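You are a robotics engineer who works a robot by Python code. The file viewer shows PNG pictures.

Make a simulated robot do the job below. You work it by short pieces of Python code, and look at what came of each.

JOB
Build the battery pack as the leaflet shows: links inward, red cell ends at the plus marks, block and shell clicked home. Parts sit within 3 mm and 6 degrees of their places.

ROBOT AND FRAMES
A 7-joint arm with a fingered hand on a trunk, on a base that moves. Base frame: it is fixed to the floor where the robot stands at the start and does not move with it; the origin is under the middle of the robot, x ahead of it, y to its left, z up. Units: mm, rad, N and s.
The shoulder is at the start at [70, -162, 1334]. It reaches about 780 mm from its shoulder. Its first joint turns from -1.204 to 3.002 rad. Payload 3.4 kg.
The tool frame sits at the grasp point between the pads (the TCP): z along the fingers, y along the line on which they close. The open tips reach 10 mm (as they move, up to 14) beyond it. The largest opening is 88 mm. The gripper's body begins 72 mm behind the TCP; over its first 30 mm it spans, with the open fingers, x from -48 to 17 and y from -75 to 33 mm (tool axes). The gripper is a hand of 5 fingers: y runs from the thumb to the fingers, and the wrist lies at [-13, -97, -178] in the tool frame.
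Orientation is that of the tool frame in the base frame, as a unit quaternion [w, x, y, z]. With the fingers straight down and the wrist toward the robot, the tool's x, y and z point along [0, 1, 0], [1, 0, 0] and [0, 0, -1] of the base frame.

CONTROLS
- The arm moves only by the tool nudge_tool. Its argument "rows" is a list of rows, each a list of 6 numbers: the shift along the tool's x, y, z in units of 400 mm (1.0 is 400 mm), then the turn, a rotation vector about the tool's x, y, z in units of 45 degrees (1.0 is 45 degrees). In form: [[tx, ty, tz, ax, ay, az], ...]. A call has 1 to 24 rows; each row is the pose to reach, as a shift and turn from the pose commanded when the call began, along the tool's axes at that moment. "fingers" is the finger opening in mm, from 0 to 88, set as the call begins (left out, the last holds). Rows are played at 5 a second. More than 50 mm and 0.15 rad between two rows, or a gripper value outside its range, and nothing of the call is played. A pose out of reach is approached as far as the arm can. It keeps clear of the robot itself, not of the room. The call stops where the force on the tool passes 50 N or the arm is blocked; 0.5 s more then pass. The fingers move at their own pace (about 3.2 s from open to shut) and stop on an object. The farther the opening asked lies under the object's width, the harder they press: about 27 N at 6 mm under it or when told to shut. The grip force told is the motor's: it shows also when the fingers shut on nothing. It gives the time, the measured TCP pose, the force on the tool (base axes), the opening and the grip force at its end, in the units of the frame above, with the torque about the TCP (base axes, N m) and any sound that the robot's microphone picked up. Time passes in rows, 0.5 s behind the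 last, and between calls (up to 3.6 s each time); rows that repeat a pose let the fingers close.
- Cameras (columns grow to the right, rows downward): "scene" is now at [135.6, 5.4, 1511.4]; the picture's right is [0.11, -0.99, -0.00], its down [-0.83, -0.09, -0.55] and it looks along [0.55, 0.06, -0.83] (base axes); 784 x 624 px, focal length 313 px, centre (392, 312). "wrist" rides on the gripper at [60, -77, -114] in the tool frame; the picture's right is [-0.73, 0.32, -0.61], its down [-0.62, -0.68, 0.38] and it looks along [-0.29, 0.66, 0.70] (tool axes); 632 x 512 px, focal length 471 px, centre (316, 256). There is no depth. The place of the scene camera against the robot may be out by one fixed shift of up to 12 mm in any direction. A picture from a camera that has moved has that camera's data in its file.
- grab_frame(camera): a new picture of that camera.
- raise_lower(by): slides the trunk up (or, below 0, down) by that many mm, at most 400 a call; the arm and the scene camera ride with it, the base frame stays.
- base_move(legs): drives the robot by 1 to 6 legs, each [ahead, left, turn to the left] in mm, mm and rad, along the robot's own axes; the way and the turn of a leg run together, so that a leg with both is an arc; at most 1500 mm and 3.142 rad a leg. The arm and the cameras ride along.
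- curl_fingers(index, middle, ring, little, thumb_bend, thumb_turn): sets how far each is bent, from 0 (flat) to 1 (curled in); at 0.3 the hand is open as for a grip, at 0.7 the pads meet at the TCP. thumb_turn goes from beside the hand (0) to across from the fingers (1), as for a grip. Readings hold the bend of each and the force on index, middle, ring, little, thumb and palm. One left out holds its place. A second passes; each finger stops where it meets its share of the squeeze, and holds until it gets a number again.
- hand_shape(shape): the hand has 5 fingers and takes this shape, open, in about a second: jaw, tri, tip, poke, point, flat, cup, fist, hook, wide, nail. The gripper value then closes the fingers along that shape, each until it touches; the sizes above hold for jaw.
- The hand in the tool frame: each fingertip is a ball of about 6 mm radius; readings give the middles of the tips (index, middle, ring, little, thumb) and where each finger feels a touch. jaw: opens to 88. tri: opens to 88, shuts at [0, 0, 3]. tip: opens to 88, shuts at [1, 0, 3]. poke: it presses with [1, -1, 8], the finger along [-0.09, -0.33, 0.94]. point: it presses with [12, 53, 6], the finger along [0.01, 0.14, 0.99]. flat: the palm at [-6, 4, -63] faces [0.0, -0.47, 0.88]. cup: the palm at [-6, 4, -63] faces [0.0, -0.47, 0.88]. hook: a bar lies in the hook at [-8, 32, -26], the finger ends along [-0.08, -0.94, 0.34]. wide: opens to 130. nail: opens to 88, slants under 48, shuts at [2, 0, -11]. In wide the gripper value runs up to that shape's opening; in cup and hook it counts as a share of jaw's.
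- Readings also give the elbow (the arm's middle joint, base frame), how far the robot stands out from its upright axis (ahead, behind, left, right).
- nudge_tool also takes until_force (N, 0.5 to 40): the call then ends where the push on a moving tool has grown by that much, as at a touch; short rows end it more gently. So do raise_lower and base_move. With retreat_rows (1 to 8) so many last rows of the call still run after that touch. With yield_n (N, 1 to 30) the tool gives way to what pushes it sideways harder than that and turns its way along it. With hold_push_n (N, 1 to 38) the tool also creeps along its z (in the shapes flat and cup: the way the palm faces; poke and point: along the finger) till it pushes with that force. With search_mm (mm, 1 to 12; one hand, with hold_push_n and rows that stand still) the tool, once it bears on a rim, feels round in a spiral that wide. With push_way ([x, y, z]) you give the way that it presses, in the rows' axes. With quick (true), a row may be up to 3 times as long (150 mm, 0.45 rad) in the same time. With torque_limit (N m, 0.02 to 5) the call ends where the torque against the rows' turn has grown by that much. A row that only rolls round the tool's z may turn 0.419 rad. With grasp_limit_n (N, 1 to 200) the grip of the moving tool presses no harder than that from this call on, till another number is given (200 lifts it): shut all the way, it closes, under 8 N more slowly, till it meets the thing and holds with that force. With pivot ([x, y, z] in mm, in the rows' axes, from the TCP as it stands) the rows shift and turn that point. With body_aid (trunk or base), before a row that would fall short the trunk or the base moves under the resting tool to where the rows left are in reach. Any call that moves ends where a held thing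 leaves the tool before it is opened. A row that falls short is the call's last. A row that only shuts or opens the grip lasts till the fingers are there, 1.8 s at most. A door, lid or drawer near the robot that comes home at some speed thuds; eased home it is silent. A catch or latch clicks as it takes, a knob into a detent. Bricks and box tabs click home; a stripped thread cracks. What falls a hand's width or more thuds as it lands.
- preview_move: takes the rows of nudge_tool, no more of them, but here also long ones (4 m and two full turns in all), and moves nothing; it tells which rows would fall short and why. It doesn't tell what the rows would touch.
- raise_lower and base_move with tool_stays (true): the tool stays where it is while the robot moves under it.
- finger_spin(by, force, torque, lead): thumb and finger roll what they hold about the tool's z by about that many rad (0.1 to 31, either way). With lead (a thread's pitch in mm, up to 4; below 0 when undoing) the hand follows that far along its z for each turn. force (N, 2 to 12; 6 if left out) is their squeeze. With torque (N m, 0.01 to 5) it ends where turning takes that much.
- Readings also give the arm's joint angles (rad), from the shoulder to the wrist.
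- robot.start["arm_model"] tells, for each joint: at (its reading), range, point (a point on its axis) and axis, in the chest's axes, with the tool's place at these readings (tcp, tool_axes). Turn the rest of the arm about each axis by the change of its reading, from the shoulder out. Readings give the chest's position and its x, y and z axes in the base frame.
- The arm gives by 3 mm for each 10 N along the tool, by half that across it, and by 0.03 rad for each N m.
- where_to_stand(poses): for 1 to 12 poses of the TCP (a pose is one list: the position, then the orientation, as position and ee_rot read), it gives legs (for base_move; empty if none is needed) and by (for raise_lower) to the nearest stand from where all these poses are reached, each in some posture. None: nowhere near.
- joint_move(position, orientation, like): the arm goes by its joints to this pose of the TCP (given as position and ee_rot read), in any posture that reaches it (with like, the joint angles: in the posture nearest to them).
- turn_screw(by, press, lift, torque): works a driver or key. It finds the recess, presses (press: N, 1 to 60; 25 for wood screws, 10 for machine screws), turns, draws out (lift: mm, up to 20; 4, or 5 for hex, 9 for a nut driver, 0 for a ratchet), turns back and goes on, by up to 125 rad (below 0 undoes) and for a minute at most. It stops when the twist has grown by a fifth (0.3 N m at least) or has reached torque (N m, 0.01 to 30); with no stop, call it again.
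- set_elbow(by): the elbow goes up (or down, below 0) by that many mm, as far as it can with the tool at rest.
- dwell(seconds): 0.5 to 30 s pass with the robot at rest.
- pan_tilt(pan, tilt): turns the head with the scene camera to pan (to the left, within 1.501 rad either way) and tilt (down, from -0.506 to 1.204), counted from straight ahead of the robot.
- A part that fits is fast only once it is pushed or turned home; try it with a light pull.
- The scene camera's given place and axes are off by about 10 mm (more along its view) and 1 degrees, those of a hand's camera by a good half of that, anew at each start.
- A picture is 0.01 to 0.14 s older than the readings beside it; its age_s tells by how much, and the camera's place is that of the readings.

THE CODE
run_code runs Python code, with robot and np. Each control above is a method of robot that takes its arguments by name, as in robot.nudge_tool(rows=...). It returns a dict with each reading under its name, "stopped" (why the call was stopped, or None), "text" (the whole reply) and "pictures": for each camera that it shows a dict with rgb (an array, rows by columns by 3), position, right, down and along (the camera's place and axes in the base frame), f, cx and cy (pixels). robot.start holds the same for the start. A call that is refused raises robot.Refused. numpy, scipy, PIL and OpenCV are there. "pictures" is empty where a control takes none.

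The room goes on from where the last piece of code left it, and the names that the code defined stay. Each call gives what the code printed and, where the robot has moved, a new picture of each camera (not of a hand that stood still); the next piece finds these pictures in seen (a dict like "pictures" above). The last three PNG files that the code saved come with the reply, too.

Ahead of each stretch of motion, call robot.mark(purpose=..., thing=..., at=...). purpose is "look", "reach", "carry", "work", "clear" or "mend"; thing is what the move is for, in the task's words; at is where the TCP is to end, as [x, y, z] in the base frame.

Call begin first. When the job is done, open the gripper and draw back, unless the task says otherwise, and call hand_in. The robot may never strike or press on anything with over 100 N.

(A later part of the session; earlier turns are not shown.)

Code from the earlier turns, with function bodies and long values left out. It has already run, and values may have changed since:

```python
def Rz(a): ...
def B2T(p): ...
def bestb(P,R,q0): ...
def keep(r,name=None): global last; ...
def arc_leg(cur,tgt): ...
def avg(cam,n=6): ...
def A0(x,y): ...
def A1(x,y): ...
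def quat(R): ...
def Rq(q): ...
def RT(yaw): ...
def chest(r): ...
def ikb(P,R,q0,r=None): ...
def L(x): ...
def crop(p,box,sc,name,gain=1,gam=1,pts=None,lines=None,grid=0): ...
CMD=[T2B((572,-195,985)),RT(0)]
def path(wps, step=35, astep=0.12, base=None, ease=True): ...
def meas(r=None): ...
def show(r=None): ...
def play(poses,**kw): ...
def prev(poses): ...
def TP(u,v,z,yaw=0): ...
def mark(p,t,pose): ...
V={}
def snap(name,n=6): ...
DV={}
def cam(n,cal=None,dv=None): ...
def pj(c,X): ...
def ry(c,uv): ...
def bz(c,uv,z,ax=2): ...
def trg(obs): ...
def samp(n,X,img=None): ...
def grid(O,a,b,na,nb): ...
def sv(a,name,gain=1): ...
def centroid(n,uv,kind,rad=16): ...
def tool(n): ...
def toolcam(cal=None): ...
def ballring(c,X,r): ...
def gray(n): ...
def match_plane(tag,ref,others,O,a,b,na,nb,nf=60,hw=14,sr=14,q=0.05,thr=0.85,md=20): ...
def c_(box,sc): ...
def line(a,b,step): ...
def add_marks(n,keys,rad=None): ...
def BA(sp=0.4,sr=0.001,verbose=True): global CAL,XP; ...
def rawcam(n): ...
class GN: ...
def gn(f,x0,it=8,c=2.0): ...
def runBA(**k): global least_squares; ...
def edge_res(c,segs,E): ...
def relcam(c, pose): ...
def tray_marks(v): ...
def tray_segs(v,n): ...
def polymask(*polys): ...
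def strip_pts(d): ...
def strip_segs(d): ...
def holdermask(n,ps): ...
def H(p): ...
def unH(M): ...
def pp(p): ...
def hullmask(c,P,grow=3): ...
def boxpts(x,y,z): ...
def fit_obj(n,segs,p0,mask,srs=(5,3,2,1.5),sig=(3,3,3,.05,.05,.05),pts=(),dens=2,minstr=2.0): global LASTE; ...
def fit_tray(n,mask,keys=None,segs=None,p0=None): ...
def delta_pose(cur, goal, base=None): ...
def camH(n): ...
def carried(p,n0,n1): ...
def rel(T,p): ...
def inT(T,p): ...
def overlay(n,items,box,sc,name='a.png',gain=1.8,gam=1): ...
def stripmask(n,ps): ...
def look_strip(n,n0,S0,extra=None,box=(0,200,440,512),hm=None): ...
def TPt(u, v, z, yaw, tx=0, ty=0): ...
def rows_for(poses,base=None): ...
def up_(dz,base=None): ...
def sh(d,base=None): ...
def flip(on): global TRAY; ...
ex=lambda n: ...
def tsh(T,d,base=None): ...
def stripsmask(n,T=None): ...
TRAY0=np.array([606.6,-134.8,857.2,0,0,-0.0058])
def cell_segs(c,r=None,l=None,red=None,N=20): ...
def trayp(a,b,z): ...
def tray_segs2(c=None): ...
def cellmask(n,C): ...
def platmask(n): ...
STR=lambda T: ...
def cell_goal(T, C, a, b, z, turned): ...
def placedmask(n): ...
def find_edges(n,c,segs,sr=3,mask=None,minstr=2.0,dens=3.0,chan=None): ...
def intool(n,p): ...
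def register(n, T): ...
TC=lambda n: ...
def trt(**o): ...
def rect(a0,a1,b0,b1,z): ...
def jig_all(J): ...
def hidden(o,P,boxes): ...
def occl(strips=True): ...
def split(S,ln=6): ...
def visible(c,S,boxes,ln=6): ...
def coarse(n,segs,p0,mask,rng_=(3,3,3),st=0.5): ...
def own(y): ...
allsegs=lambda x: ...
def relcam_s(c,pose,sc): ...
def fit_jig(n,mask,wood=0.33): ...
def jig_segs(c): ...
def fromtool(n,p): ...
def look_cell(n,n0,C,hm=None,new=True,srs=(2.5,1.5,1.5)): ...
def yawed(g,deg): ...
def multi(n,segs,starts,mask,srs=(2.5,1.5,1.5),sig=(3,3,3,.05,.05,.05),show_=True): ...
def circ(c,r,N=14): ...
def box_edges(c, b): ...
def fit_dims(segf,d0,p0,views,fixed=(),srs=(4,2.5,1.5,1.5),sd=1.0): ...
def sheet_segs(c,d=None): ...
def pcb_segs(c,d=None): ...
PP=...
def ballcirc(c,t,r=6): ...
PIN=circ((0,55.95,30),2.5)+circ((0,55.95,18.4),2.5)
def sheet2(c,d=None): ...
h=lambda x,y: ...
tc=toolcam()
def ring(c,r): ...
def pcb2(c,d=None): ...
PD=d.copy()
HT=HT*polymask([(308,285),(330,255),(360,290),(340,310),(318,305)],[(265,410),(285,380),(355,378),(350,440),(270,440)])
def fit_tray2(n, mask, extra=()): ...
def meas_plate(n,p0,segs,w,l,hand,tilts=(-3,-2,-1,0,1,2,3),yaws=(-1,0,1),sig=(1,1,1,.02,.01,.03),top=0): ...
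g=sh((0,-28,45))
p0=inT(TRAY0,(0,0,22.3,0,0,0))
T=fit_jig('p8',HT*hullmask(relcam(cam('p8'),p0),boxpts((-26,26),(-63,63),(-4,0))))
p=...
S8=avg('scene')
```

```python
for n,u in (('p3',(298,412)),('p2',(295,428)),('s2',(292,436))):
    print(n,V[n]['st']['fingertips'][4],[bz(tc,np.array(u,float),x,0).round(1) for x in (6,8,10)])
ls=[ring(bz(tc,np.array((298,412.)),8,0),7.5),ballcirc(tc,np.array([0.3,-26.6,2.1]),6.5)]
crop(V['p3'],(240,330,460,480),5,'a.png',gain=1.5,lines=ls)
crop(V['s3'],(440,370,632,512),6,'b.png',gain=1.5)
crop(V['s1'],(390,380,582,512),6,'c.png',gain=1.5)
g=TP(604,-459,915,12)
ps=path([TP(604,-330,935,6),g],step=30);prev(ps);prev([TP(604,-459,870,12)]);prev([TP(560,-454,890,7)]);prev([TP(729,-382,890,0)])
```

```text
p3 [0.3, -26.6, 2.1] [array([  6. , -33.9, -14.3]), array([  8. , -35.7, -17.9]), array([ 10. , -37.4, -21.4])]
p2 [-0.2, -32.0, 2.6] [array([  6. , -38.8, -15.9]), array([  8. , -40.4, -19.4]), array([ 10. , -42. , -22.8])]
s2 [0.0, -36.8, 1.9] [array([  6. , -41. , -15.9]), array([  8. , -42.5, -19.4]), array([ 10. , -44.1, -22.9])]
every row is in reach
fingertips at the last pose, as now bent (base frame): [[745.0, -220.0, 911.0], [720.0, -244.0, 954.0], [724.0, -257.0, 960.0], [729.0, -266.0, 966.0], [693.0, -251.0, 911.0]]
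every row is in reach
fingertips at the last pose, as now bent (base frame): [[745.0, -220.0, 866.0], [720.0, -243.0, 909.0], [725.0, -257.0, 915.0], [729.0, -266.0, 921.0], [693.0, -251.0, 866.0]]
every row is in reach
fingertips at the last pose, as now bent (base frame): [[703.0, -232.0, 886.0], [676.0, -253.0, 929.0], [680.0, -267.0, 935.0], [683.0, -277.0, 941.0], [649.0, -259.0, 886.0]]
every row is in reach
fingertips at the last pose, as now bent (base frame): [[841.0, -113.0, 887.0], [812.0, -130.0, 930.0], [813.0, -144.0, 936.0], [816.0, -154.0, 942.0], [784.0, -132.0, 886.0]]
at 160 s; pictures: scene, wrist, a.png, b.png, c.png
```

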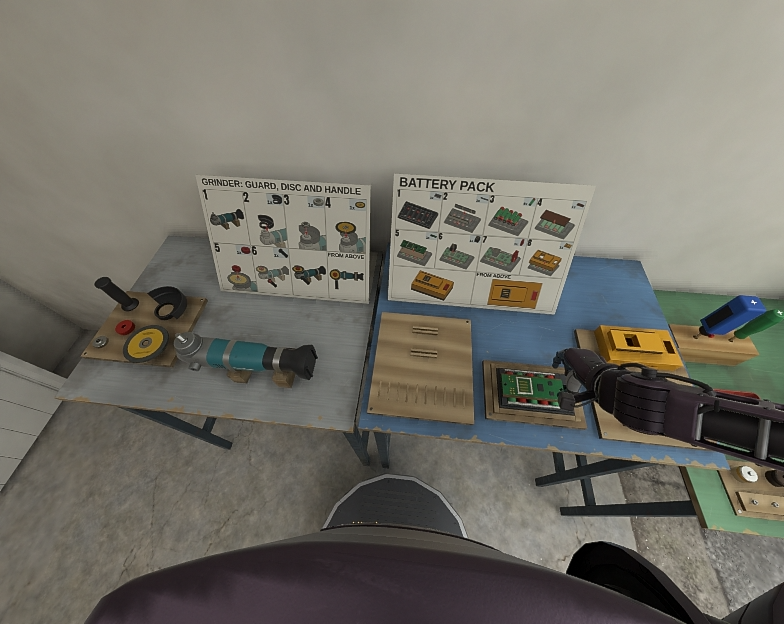

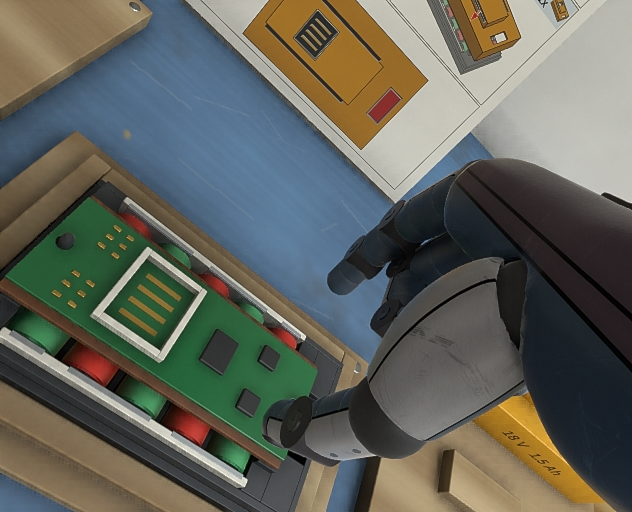

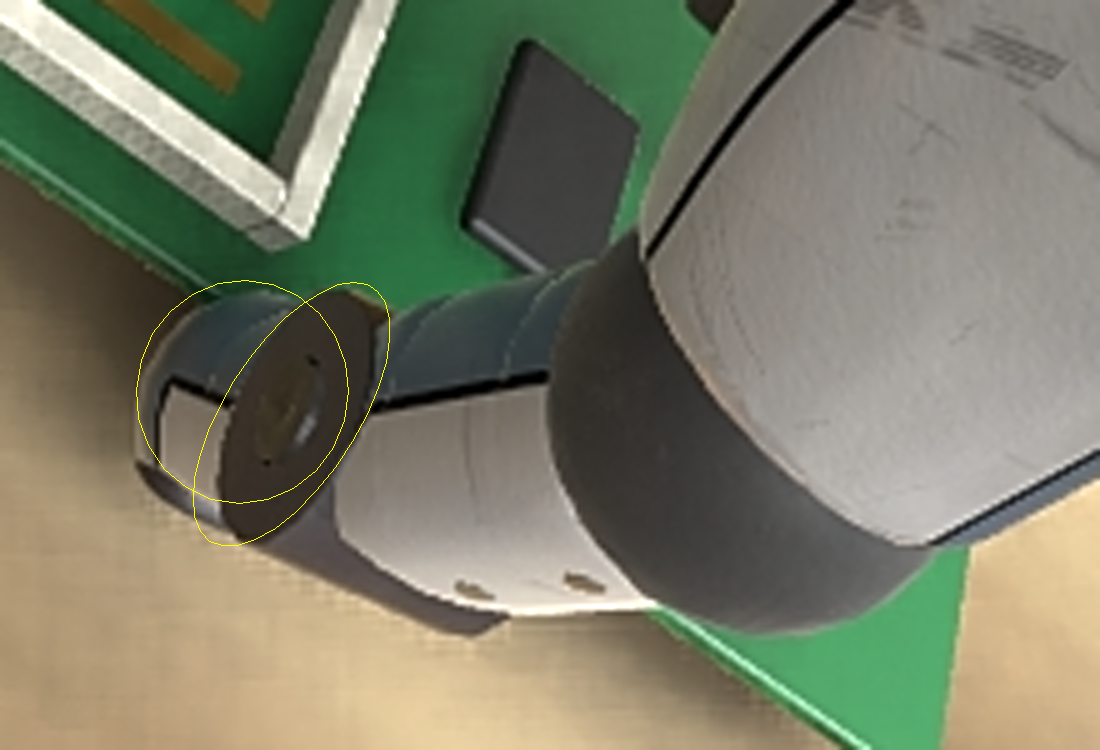

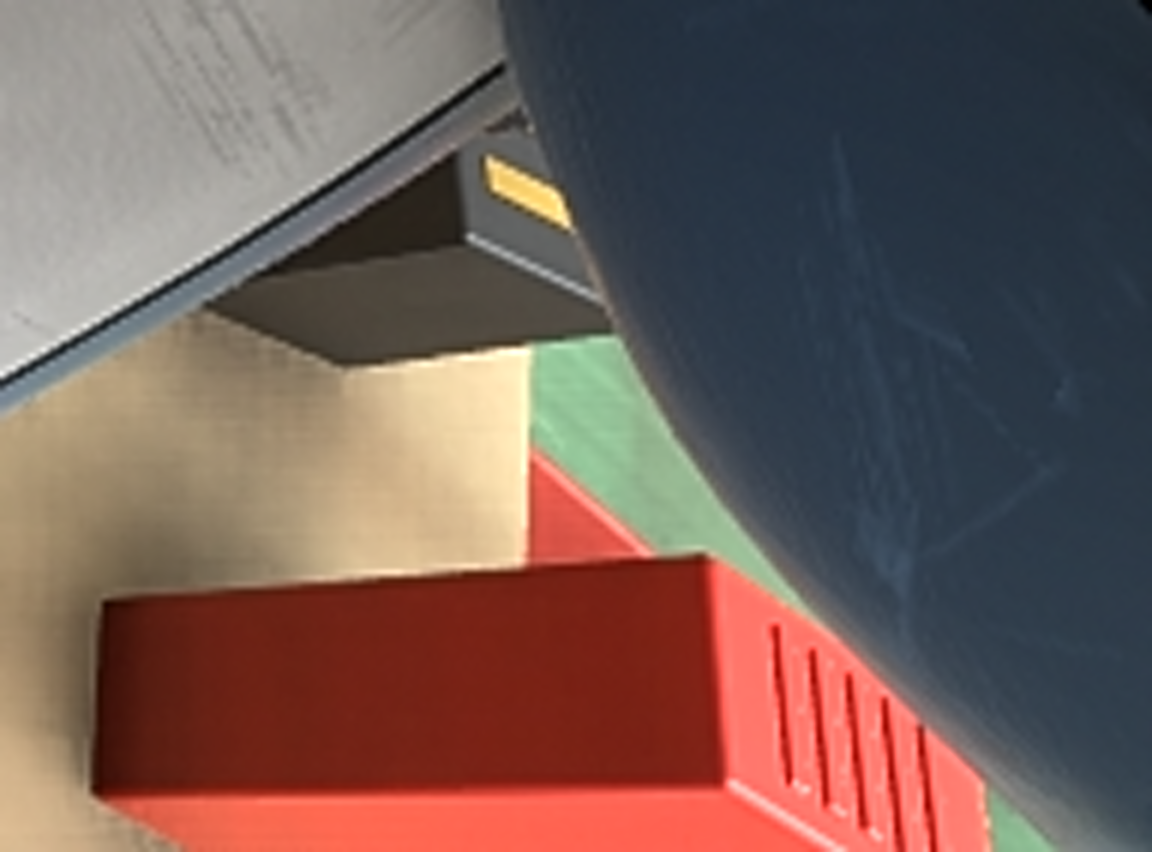

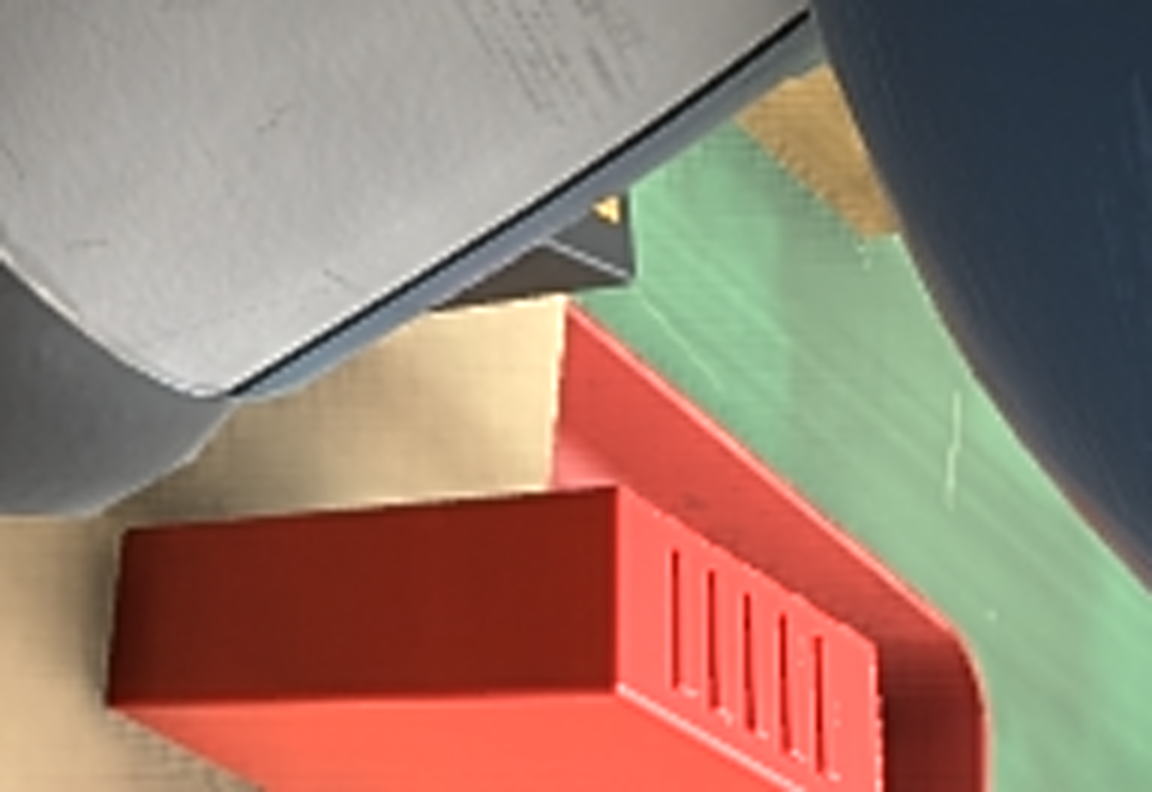

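```python
def pv(poses):
    idx=np.unique(np.linspace(0,len(poses)-1,min(24,len(poses))).round().astype(int))
    t=robot.preview_move(rows=rows_for([poses[i] for i in idx]))['text']
    print(t.split('fingertips at')[0].strip()[:700])
t=trayp(0,17.75,42)
for y0,y1 in((-78,-90),(102,90)):
    print('---',y0)
    a=[TP(604,-330,935,y0*.55),TP(604,-459,915,y0),TP(604,-459,872,y0)]
    pv(a)
    pv(a+[TP(604,-459,915,y0),TP(604,-330,925,y1),TP(604,-220,925,y1),TP(t[0],t[1],t[2]+15,y1),TP(t[0],t[1],t[2],y1)])
fa=c_((440,370,632,512),6);fb=c_((390,380,582,512),6)
print(trg({'s3':fa(467,235),'s1':fb(548,238)}))
for u,z in((fa(467,235),879),(fa(345,368),854.5),(fa(205,305),854.5)):print(bz('s3',u,z).round(1))
print(bz('s1',fb(634,277),879).round(1))
for ua,ub in(((708,553),(617,485)),((727,785),(618,688)),((103,600),(122,530)),((92,793),(107,706))):print(trg({'s3':fa(*ua),'s1':fb(*ub)}))
print(bz('s1',fb(877,650),897).round(1))
```

```text
--- -78
every row is in reach
would fall short: row 7, 8 (row 7: joint 6, 7 at its end (1 is at the shoulder); short by 48.0 mm and 0.0 rad; another posture of the arm reaches the last pose; with body_aid the robot looks for a place from which the rows are in reach)
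--- 102
would fall short: row 2, 3 (row 2: joint 5, 6 at its end (1 is at the shoulder); short by 78.0 mm and 0.471 rad; no clear posture reaches the last pose from here; it does with the base 71.0 mm ahead and -71.0 to the left and the trunk moved by -150.0; with body_aid the robot looks for a place from which the rows are in reach)
would fall short: row 2, 3, 4, 5 (row 2: joint 5, 6 at its end (1 is at the shoulder); short by 78.0 mm and 0.471 rad; another posture of the arm reaches the last pose; with body_aid the robot looks for a place from which the rows are in reach)
(array([ 637.369, -512.466,  830.72 ]), [3.0, 2.8])
[ 588.8 -440.5  879. ]
[ 593.6 -461.5  854.5]
[ 589.4 -444.5  854.5]
[ 596.7 -463.3  879. ]
(array([ 566.419, -441.976,  894.817]), [2.3, 2.0])
(array([ 553.611, -443.638,  894.731]), [2.7, 2.4])
(array([ 566.774, -442.594,  849.787]), [1.8, 1.6])
(array([ 555.322, -446.974,  847.188]), [1.8, 1.6])
[ 568.6 -468.4  897. ]
at 160 s; pictures: scene, wrist
```

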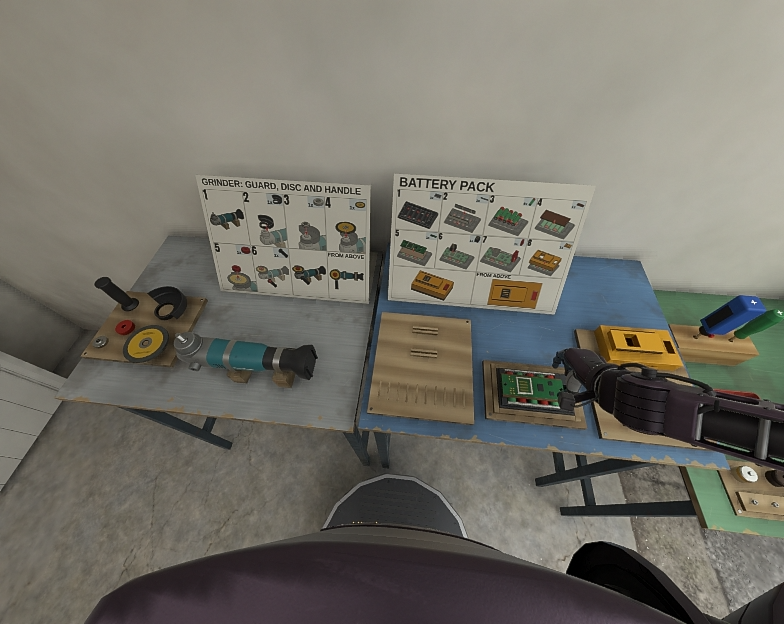

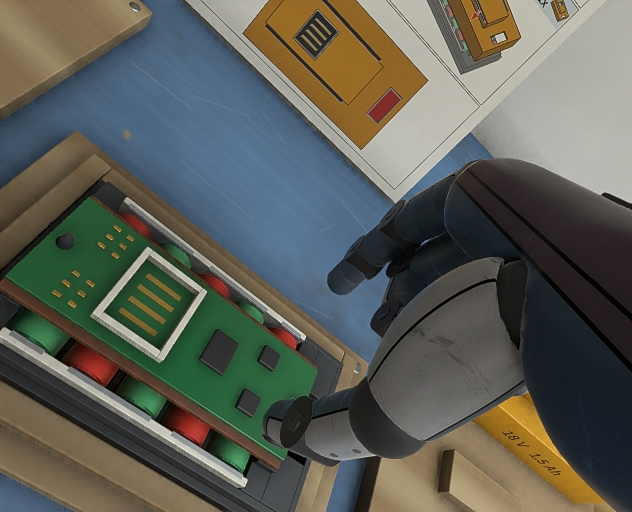

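```python
# points in s3 / s1 (corrected by the sheet's known place)
def bp(x,d,s): return x[:3]+Rz(x[3])@(np.array(s)*d)
OBS=[('L','s3',(1,1,0),fa(708,553)),('L','s3',(-1,1,0),fa(727,785)),('L','s3',(1,1,-1),fa(103,600)),('L','s3',(-1,1,-1),fa(92,793)),
('L','s1',(1,1,0),fb(617,485)),('L','s1',(-1,1,0),fb(618,688)),('L','s1',(1,1,-1),fb(122,530)),('L','s1',(-1,1,-1),fb(107,706)),('L','s1',(1,-1,0),fb(877,650)),('L','s3',(1,-1,0),fa(985,772)),
('B','s3',(-1,1,0),fa(467,235)),('B','s3',(-1,-1,-1),fa(345,368)),('B','s1',(-1,-1,0),fb(634,277))]
LN=[('B','s3',(-1,1,0),(-1,-1,0),fa(600,303)),('B','s3',(-1,1,-1),(-1,-1,-1),fa(205,305)),('B','s3',(-1,1,0),(1,1,0),fa(457,155)),('B','s3',(-1,1,0),(-1,1,-1),fa(265,277)),('B','s3',(-1,-1,0),(-1,-1,-1),fa(610,335)),('B','s1',(-1,-1,0),(1,-1,0),fb(630,190)),('B','s1',(-1,1,0),(-1,-1,0),fb(548,238)),('B','s1',(-1,-1,0),(-1,-1,-1),fb(425,310))]
def res(x):
    dL=x[0:3];dB=x[3:6];XL=np.r_[x[6:8],853.7+dL[2],x[8]];XB=np.r_[x[9:11],853.7+dB[2],x[11]];off={'s3':x[12:15],'s1':x[15:18]}
    G={'L':(XL,dL),'B':(XB,dB)};r=[]
    for k,n,s_,u in OBS:r+=list((pj(n,bp(*G[k],s_)+off[n])-u)/0.5)
    for k,n,s0,s1_,u in LN:
        a=pj(n,bp(*G[k],s0)+off[n]);b=pj(n,bp(*G[k],s1_)+off[n]);t=(b-a)/np.linalg.norm(b-a);r.append((t[0]*(u-a)[1]-t[1]*(u-a)[0])/0.4)
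    r+=list((x[12:15]-[-1.7,1,0.6])/0.7)+list((x[15:18]-[1.1,0,0.4])/0.7)+list((dB[:2]-[14.2,11.8])/0.3)
    return np.array(r)
o=gn(res,np.array([6.3,15,43,14.2,11.8,25,560,-454,.12,606,-449,.27,0,0,0,0,0,0.]),c=3)
print(o.x.round(2),o.sd.round(2),np.degrees(o.x[[8,11]]),res(o.x).round(1))
x=o.x;XL=np.r_[x[6:8],853.7+x[2],x[8]];XB=np.r_[x[9:11],853.7+x[5],x[11]]
for s_ in((1,1,0),(1,-1,0)):print(Rz(-XB[3])@(bp(XL,x[:3],s_)-XB[:3]))
```

```text
[   6.32   15.07   43.3    14.2    11.61   25.31  559.73 -454.12    0.1   606.23 -448.29    0.26   -1.42    0.87    0.51    0.82    0.13    0.4 ] [0.08 0.19 0.2  0.3  0.17 0.27 0.59 0.8  0.01 0.74 0.85 0.01 0.52 0.57 0.5  0.52 0.57 0.56] [ 5.887 14.706] [ 0.4  0.6 -0.1  0.1 -0.1  0.8  0.   1.7  0.3 -0.5 -0.6 -0.7  0.8 -0.6 -0.8 -1.   1.5  0.7 -1.1 -9.8  0.1  0.7  0.9  0.2  0.6  0.8  0.9 -1.  -0.3 -2.3 -1.1
  0.8 -1.1  0.1  0.4 -0.2 -0.1 -0.4  0.2 -0.   0.  -0.6]
[-37.899  20.09   17.99 ]
[-42.519  -9.687  17.99 ]
at 160 s; pictures: none, as the robot has not moved
```

```python
BLK=np.r_[XB[:3],0,0,XB[3]];LAT=np.r_[XL[:3],0,0,XL[3]];BD=np.array([14.2,11.7,25.2]);LD=np.array([6.32,15.07,43.3])
g=TPt(607.5,-448.3,900,14.7,10)
ps=path([TPt(608,-380,925,12,8),g],step=30)
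pv(ps+[up_(-27,g)])
mark('reach','black block',g)
keep(robot.hand_shape(shape='tri'))
r=play(ps,fingers=34)
```

```text
every row is in reach
t 164.1 stopped None | TCP [ 608.8 -448.9  899.2] cmd [ 607.5 -448.3  900. ] yaw 14.1 z [-0.161 -0.04  -0.986] | F [-0.1  0.3  0.2] M [-0.02 -0.02  0.02] | w 34.4 0.0 [0.1, 0.0, 0.1, 0.1, 0.1, 0.0]
  q [0.801, 1.197, -1.562, 0.67, 2.608, -0.719, -1.342] tips [[7.2, 22.9, 4.2], [-7.5, 23.0, 3.3], [-21.0, -5.7, -44.9], [-29.9, -6.9, -52.5], [0.4, -23.6, 2.4]] chest [ 226.6  118.6 1334.2]
   joints allow a turn about the tool's z of [0.349, -0.175]
at 164 s; pictures: scene, wrist
```

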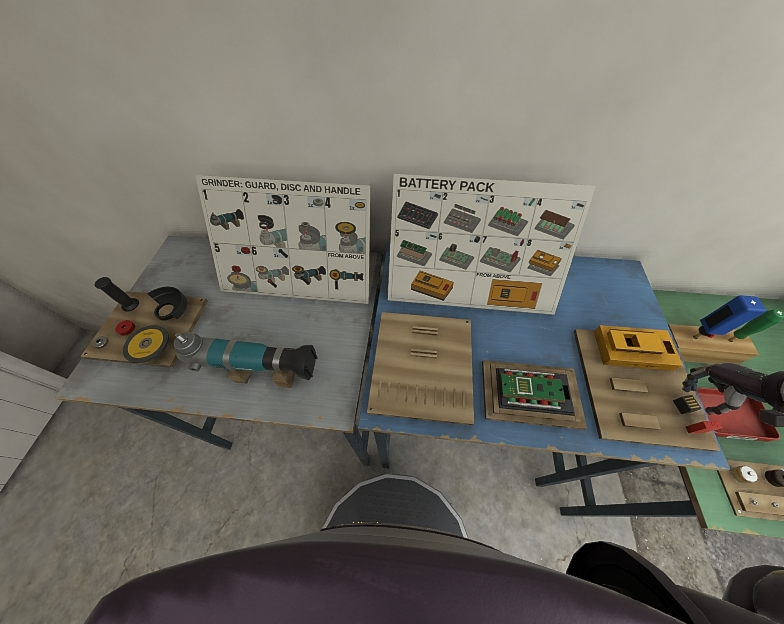

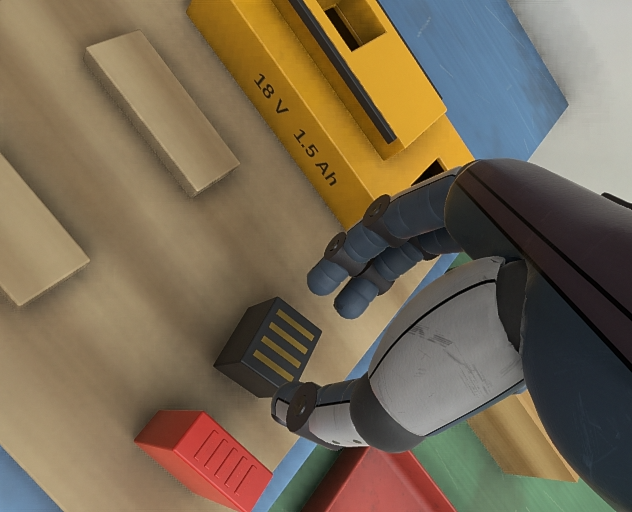

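```python
snap('b1')
def block_segs(c,d=None):
    a,b,h=(BD if d is None else d)[:3]
    return box_edges(c,(-a,a,-b,b,-h,0))
def latch_segs(c,d=None):
    a,b,h=(LD if d is None else d)[:3]
    return box_edges(c,(-a,a,-b,b,-h,0))
overlay('b1',[(BLK,block_segs),(LAT,latch_segs)],(120,270,370,512),5,'a.png',gain=1.5)
crop(V['b1'],(205,285,335,410),9,'b.png',gain=2.2)
crop(avg('scene'),(470,345,600,440),8,'c.png',gain=1.4)
```

```text
at 164 s; pictures: a.png, b.png, c.png
```

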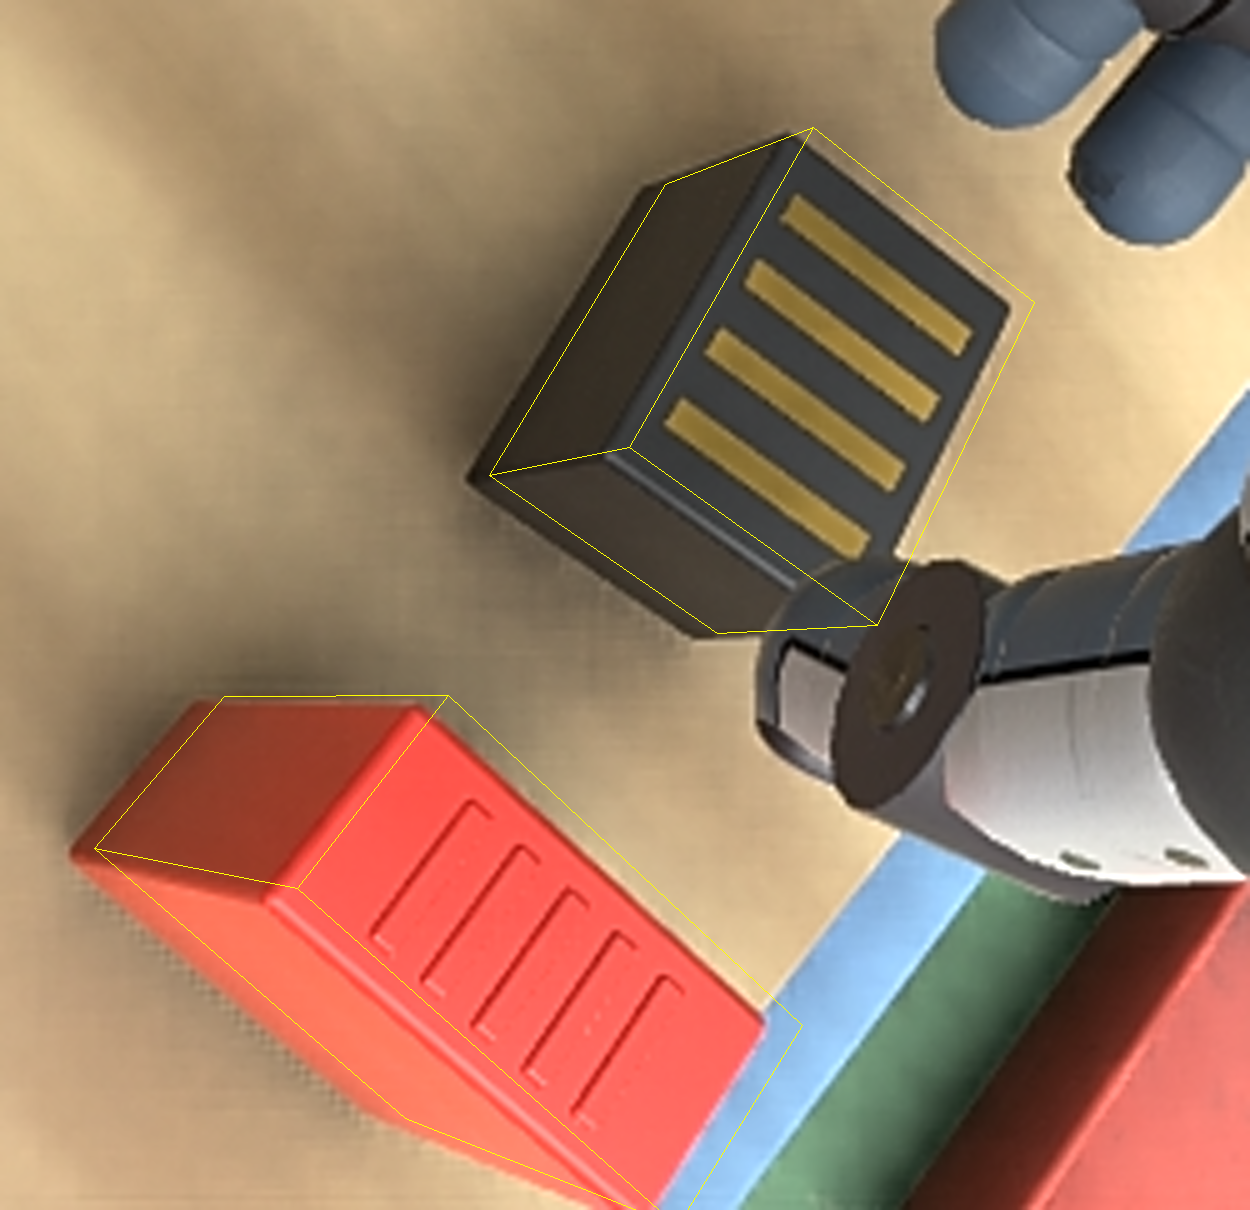

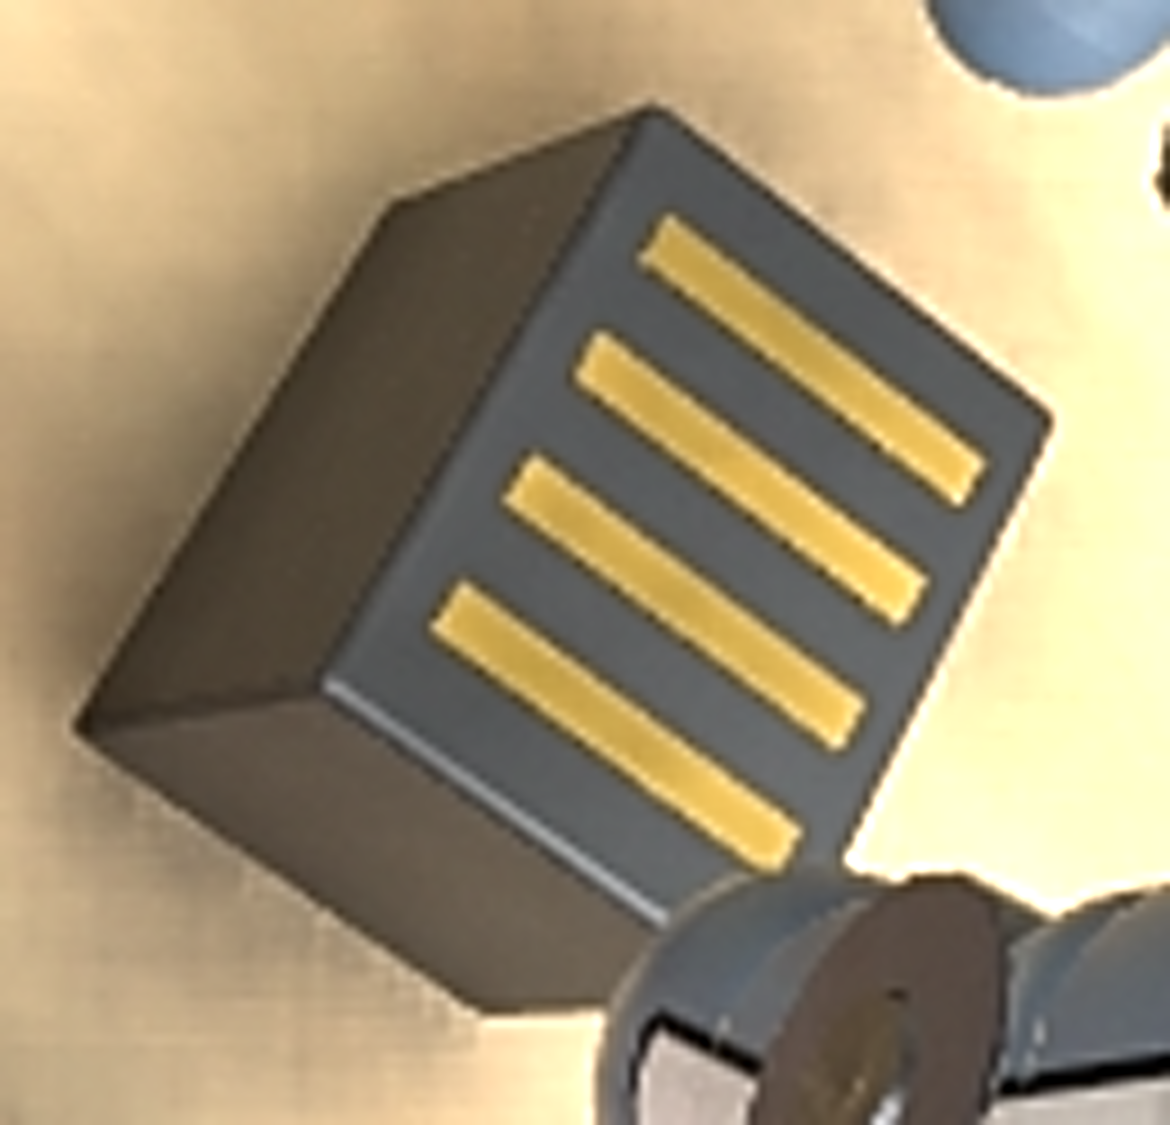

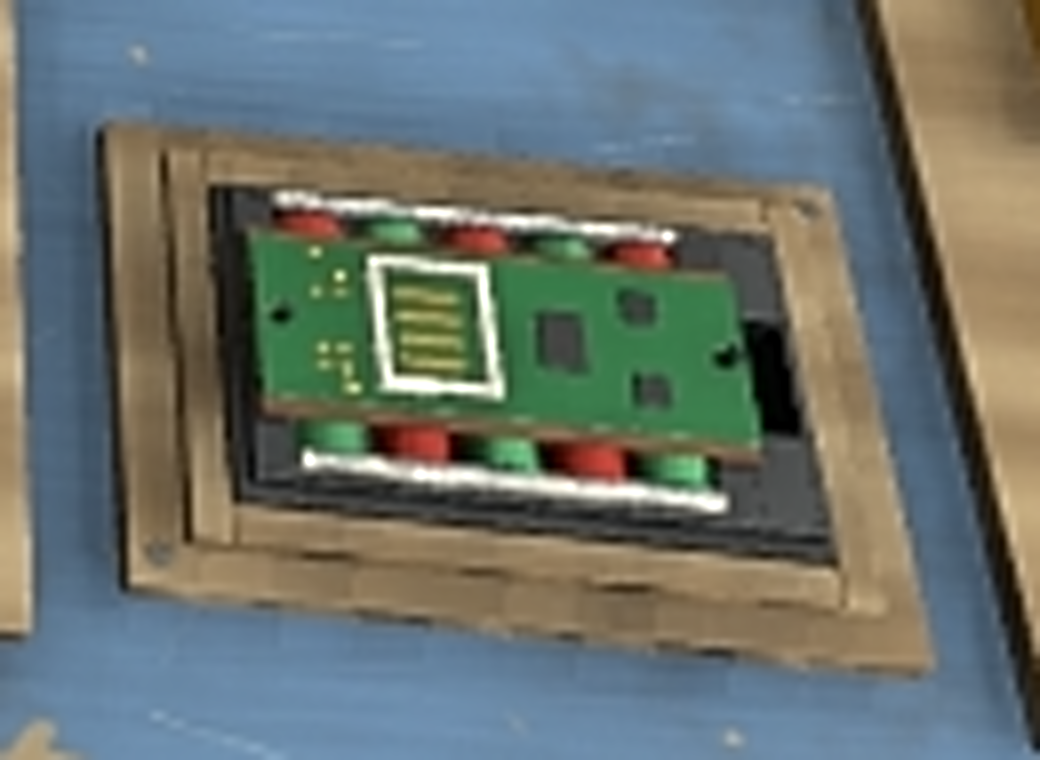

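```python
SHL=np.array([729.3,-384.5,882,0,0,0.004])
f1=c_((290,30,500,200),6);f3=c_((170,290,380,470),6)
c1=relcam(cam('s1'),SHL);c3=relcam(cam('w1'),SHL);cb=relcam(cam('b1'),SHL)
for nm,u,v,z in(('top FL',(615,115),(527,187),14.5),('top NL',(503,320),(360,511),14.5),('base NL',(388,420),(299,530),0),('railNLtop',(497,362),(357,530),13.5),('railNLbot',(474,383),(344,543),10),('wFL',(774,340),(665,350),14.5),('wFR',(949,537),(832,472),14.5),('wNR',(910,708),(743,705),14.5),('wNL',(712,487),(562,577),14.5)):
    print(nm,bz(c1,f1(*u),z).round(1),bz(c3,f3(*v),z).round(1))
print(bz(cb,np.array([446,110.]),14.5),bz(cb,np.array([405,147.]),14.5),bz(cb,np.array([383,160.]),0),bz(cb,np.array([392,141.]),13.5),bz(cb,np.array([438,158.]),0),bz(cb,np.array([410,185.]),0))
crop(V['b1'],(180,0,490,240),4,'a.png')
crop(V['w3'],(430,380,570,512),8,'b.png')
```

```text
top FL [26.3 63.9 14.5] [22.2 64.8 14.5]
top NL [-19.5  64.3  14.5] [-23.1  64.9  14.5]
base NL [-19.9  64.6   0. ] [-22.3  65.1   0. ]
railNLtop [-23.6  62.6  13.5] [-24.6  63.8  13.5]
railNLbot [-22.5  62.4  10. ] [-25.1  63.2  10. ]
wFL [18.9 38.2 14.5] [15.7 39.7 14.5]
wFR [18.5 10.9 14.5] [16.1 12.3 14.5]
wNR [-13.2  10.2  14.5] [-15.7  12.1  14.5]
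wNL [-12.1  38.8  14.5] [-15.8  39.8  14.5]
[ 20.724 -35.465  14.5  ] [-23.832 -35.354  14.5  ] [-24.202 -34.942   0.   ] [-27.727 -29.49   13.5  ] [ 12.904 -53.784   0.   ] [-18.504 -53.142   0.   ]
at 164 s; pictures: a.png, b.png
```

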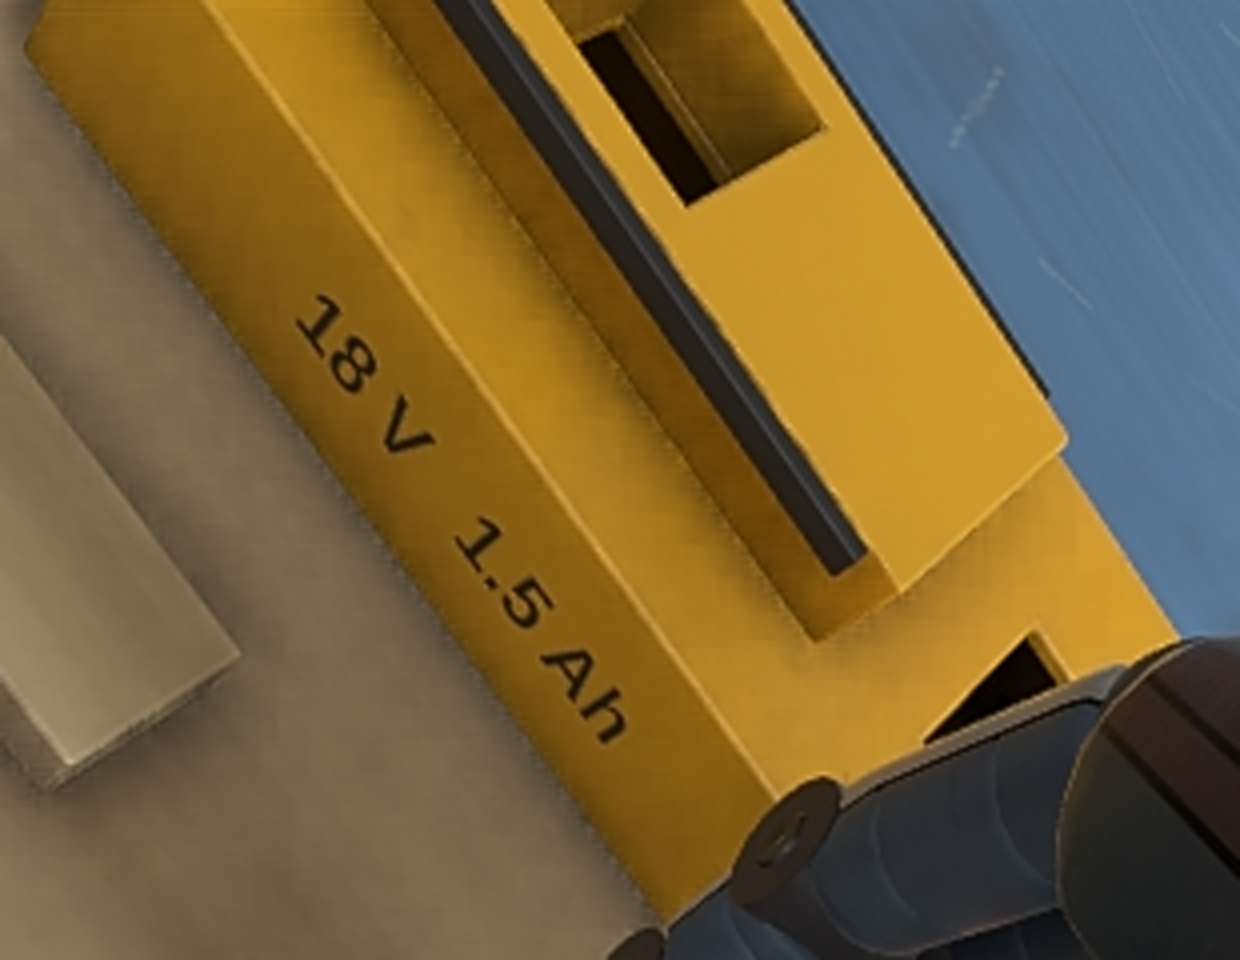

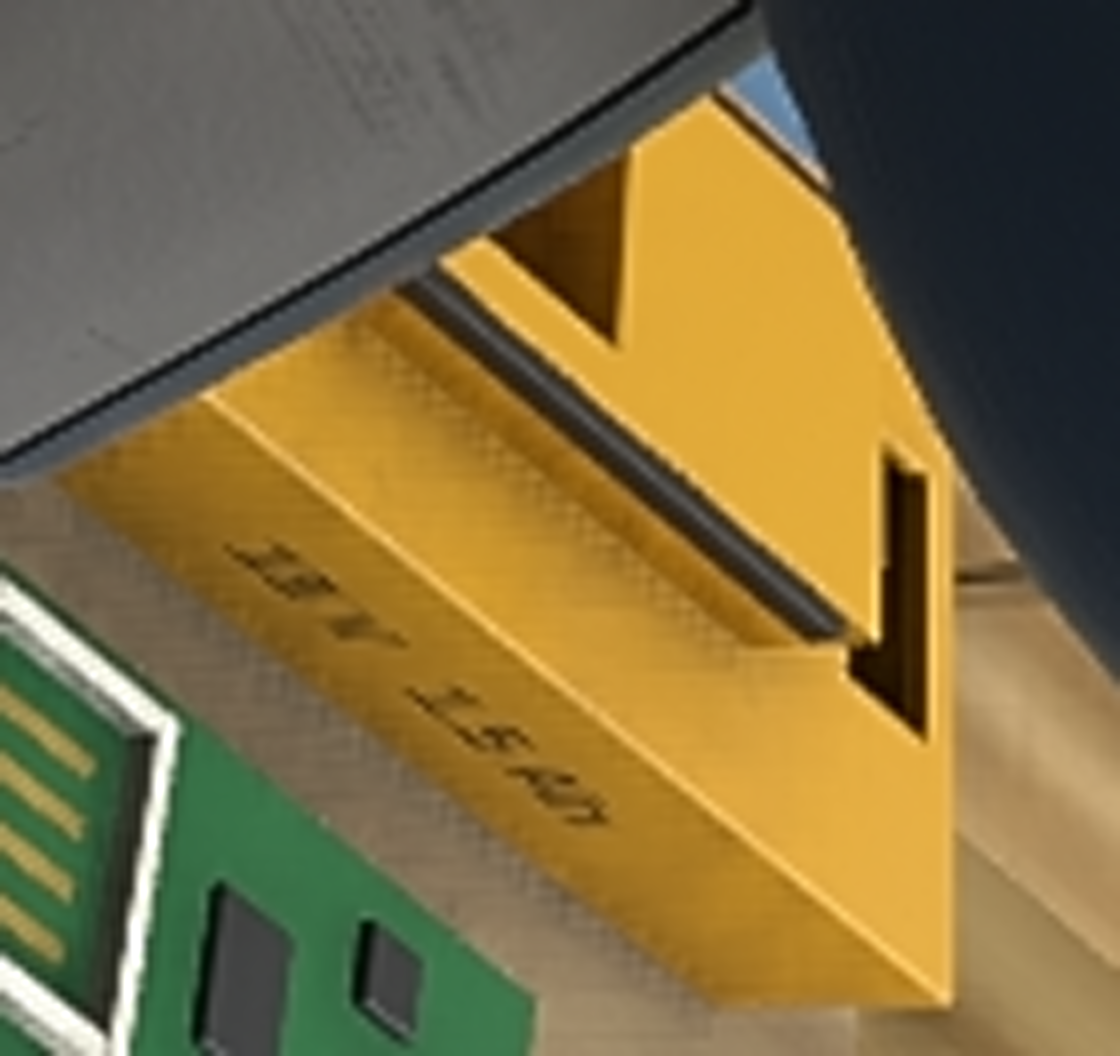

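```python
f4=c_((180,0,490,240),4);f5=c_((430,380,570,512),8);f6=c_((120,270,370,512),5);f7=c_((205,285,335,410),9)
names_='A B Hb a2 b2 b3 H2 wa w1 w0 ra rt rb r0 r1 sa s1 s0'.split()
SD0=np.array([43.5,75,27.5,22.5,65,-35,14.5,15.7,39.7,12.3,25,13.8,10.5,-29.5,63,16,-53.5,-68.5])
SP=[('s1','A,B,0',f1(494,69)),('s1','-A,B,0',f1(251,466)),('s1','-A,B,-Hb',f1(55,646)),('s1','a2,b2,H2',f1(615,115)),('s1','-a2,b2,H2',f1(503,320)),('s1','-a2,b2,0',f1(388,420)),('s1','-ra,r1,rb',f1(474,383)),('s1','wa,w1,H2',f1(774,340)),('s1','wa,w0,H2',f1(949,537)),('s1','-wa,w0,H2',f1(910,708)),('s1','-wa,w1,H2',f1(712,487)),
('w1','A,B,0',f3(473,45)),('w1','-A,B,0',f3(139,654)),('w1','-A,B,-Hb',f3(35,690)),('w1','a2,b2,H2',f3(527,183)),('w1','-a2,b2,H2',f3(360,511)),('w1','-a2,b2,0',f3(299,530)),('w1','-ra,r1,rb',f3(343,543)),('w1','ra,r1,rt',f3(542,171)),('w1','wa,w1,H2',f3(665,350)),('w1','wa,w0,H2',f3(832,472)),('w1','-wa,w0,H2',f3(743,705)),('w1','-wa,w1,H2',f3(562,577)),('w1','-A,-B,0',h(713,1012)),
('b1','-A,B,-Hb',f4(23,50)),('b1','a2,b3,H2',f4(1069,439)),('b1','-a2,b3,H2',f4(903,593)),('b1','-a2,b3,0',f4(817,643)),('b1','-ra,r0,rb',f4(834,578)),('b1','ra,r0,rt',f4(1050,395)),('b1','wa,w0,H2',f4(829,127)),('b1','-wa,w0,H2',f4(686,209)),('b1','sa,s1,0',f4(1036,628)),
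('w3','-A,-B,0',f5(951,1006)),('w3','-A,-B,-Hb',f5(715,1006)),('w3','-wa,w0,H2',f5(617,348)),('w3','-sa,s0,0',f5(926,740)),('w3','sa,s0,0',f5(929,472)),('w3','-a2,b3,H2',f5(880,642)),
('w2','-A,-B,0',h(1036,887)),('w2','-A,-B,-Hb',h(970,889)),('w2','-A,B,-Hb',h(738,695))]
OB2=[o_ for o_ in OBS if not(o_[1]=='s3' and o_[2]==(1,-1,0))]+[('B','b1',(1,1,0),f7(652,100)),('B','b1',(1,-1,0),f7(1056,420)),('B','b1',(-1,1,0),f7(325,683)),('B','b1',(-1,1,-1),f7(71,730)),('B','b1',(1,1,-1),f7(386,206)),('B','b1',(-1,-1,-1),f7(478,1017)),
('L','b1',(1,1,0),f6(420,703)),('L','b1',(-1,1,0),f6(268,900)),('L','b1',(1,-1,0),f6(770,1020)),('L','b1',(1,1,-1),f6(197,700)),('L','b1',(-1,1,-1),f6(67,854)),('L','b1',(-1,-1,-1),f6(372,1112))]
vs_=['s1','s3','w1','w2','w3','b1']
def res(x):
    D=dict(zip(names_,x[:18]));XS=np.r_[x[18:20],x[21]+D['Hb'],x[20]];y=x[22:]
    dL=y[0:3];dB=y[3:6];XL=np.r_[y[6:8],x[21]+dL[2],y[8]];XB=np.r_[y[9:11],x[21]+dB[2],y[11]];G={'L':(XL,dL),'B':(XB,dB)};r=[]
    C={n:cam(n,dv=DV.get(n,np.zeros(6))+y[12+6*i:18+6*i]) for i,n in enumerate(vs_)}
    for n,e,u in SP:r+=list((pj(C[n],bp(XS,1,eval(e,{},D)))-u)/0.5)
    for k,n,s_,u in OB2:r+=list((pj(C[n],bp(*G[k],s_))-u)/0.5)
    for k,n,s0,s1_,u in LN:
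        a=pj(C[n],bp(*G[k],s0));b=pj(C[n],bp(*G[k],s1_));t=(b-a)/np.linalg.norm(b-a);r.append((t[0]*(u-a)[1]-t[1]*(u-a)[0])/0.4)
    r+=list(y[12:]/np.tile([.003]*3+[.8]*3,6))+list((x[:18]-SD0)/3)+[(x[21]-853.8)/0.7]
    return np.array(r)
o=gn(res,np.r_[SD0,729.3,-384.5,0.004,853.7,6.3,15,43,14.2,11.8,25,560,-454,.1,606,-449,.26,np.zeros(36)],c=3);x=o.x
print(dict(zip(names_,x[:18].round(2))),x[18:22],'\n',x[22:34].round(3),o.sd[22:34].round(2),'\n',x[34:].reshape(6,6).round(3),np.sqrt(np.mean(res(x)**2)))
SHDIM=dict(zip(names_,x[:18]));SHL=np.r_[x[18:20],x[21]+x[2],0,0,x[20]];LD=x[22:25].copy();BD=x[25:28].copy()
LAT=np.r_[x[28:30],x[21]+LD[2],0,0,x[30]];BLK=np.r_[x[31:33],x[21]+BD[2],0,0,x[33]]
DV['b1']=x[-6:].copy()
print(pp(BLK),pp(LAT),pp(SHL),tool('b1')[0],pp(intool('b1',BLK)))
overlay('b1',[(BLK,block_segs),(LAT,latch_segs)],(120,270,370,512),5,'a.png',gain=1.5)
```

```text
{'A': np.float64(43.22), 'B': np.float64(74.5), 'Hb': np.float64(28.47), 'a2': np.float64(22.62), 'b2': np.float64(65.52), 'b3': np.float64(-35.79), 'H2': np.float64(14.81), 'wa': np.float64(15.85), 'w1': np.float64(40.09), 'w0': np.float64(12.58), 'ra': np.float64(25.5), 'rt': np.float64(14.28), 'rb': np.float64(10.27), 'r0': np.float64(-29.95), 'r1': np.float64(63.82), 'sa': np.float64(16.1), 's1': np.float64(-53.89), 's0': np.float64(-69.32)} [ 729.216 -385.17     0.002  853.622] 
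 [   6.319   14.618   43.546   14.037   11.63    25.512  559.42  -453.298    0.112  605.582 -447.806    0.261] [0.05 0.09 0.2  0.09 0.09 0.17 0.5  0.7  0.   0.56 0.7  0.  ] 
 [[ 0.     0.001  0.001 -1.07   0.23  -0.16 ]
 [-0.001  0.001  0.002  0.244  0.361  0.195]
 [-0.001 -0.    -0.002  0.116  0.111  0.26 ]
 [-0.001  0.002 -0.001 -0.238 -0.354 -0.177]
 [-0.001  0.    -0.001 -0.069 -0.379  0.07 ]
 [-0.004 -0.001 -0.001  0.979  0.024  0.046]] 0.7178220585894168
[ 605.58 -447.81  879.13    0.      0.     14.93] [ 559.42 -453.3   897.17    0.      0.      6.4 ] [ 729.22 -385.17  882.09    0.      0.      0.12] [ 608.337 -449.641  898.427] [   2.52    1.     19.39 -179.94    9.54   89.25]
at 164 s; pictures: a.png
```

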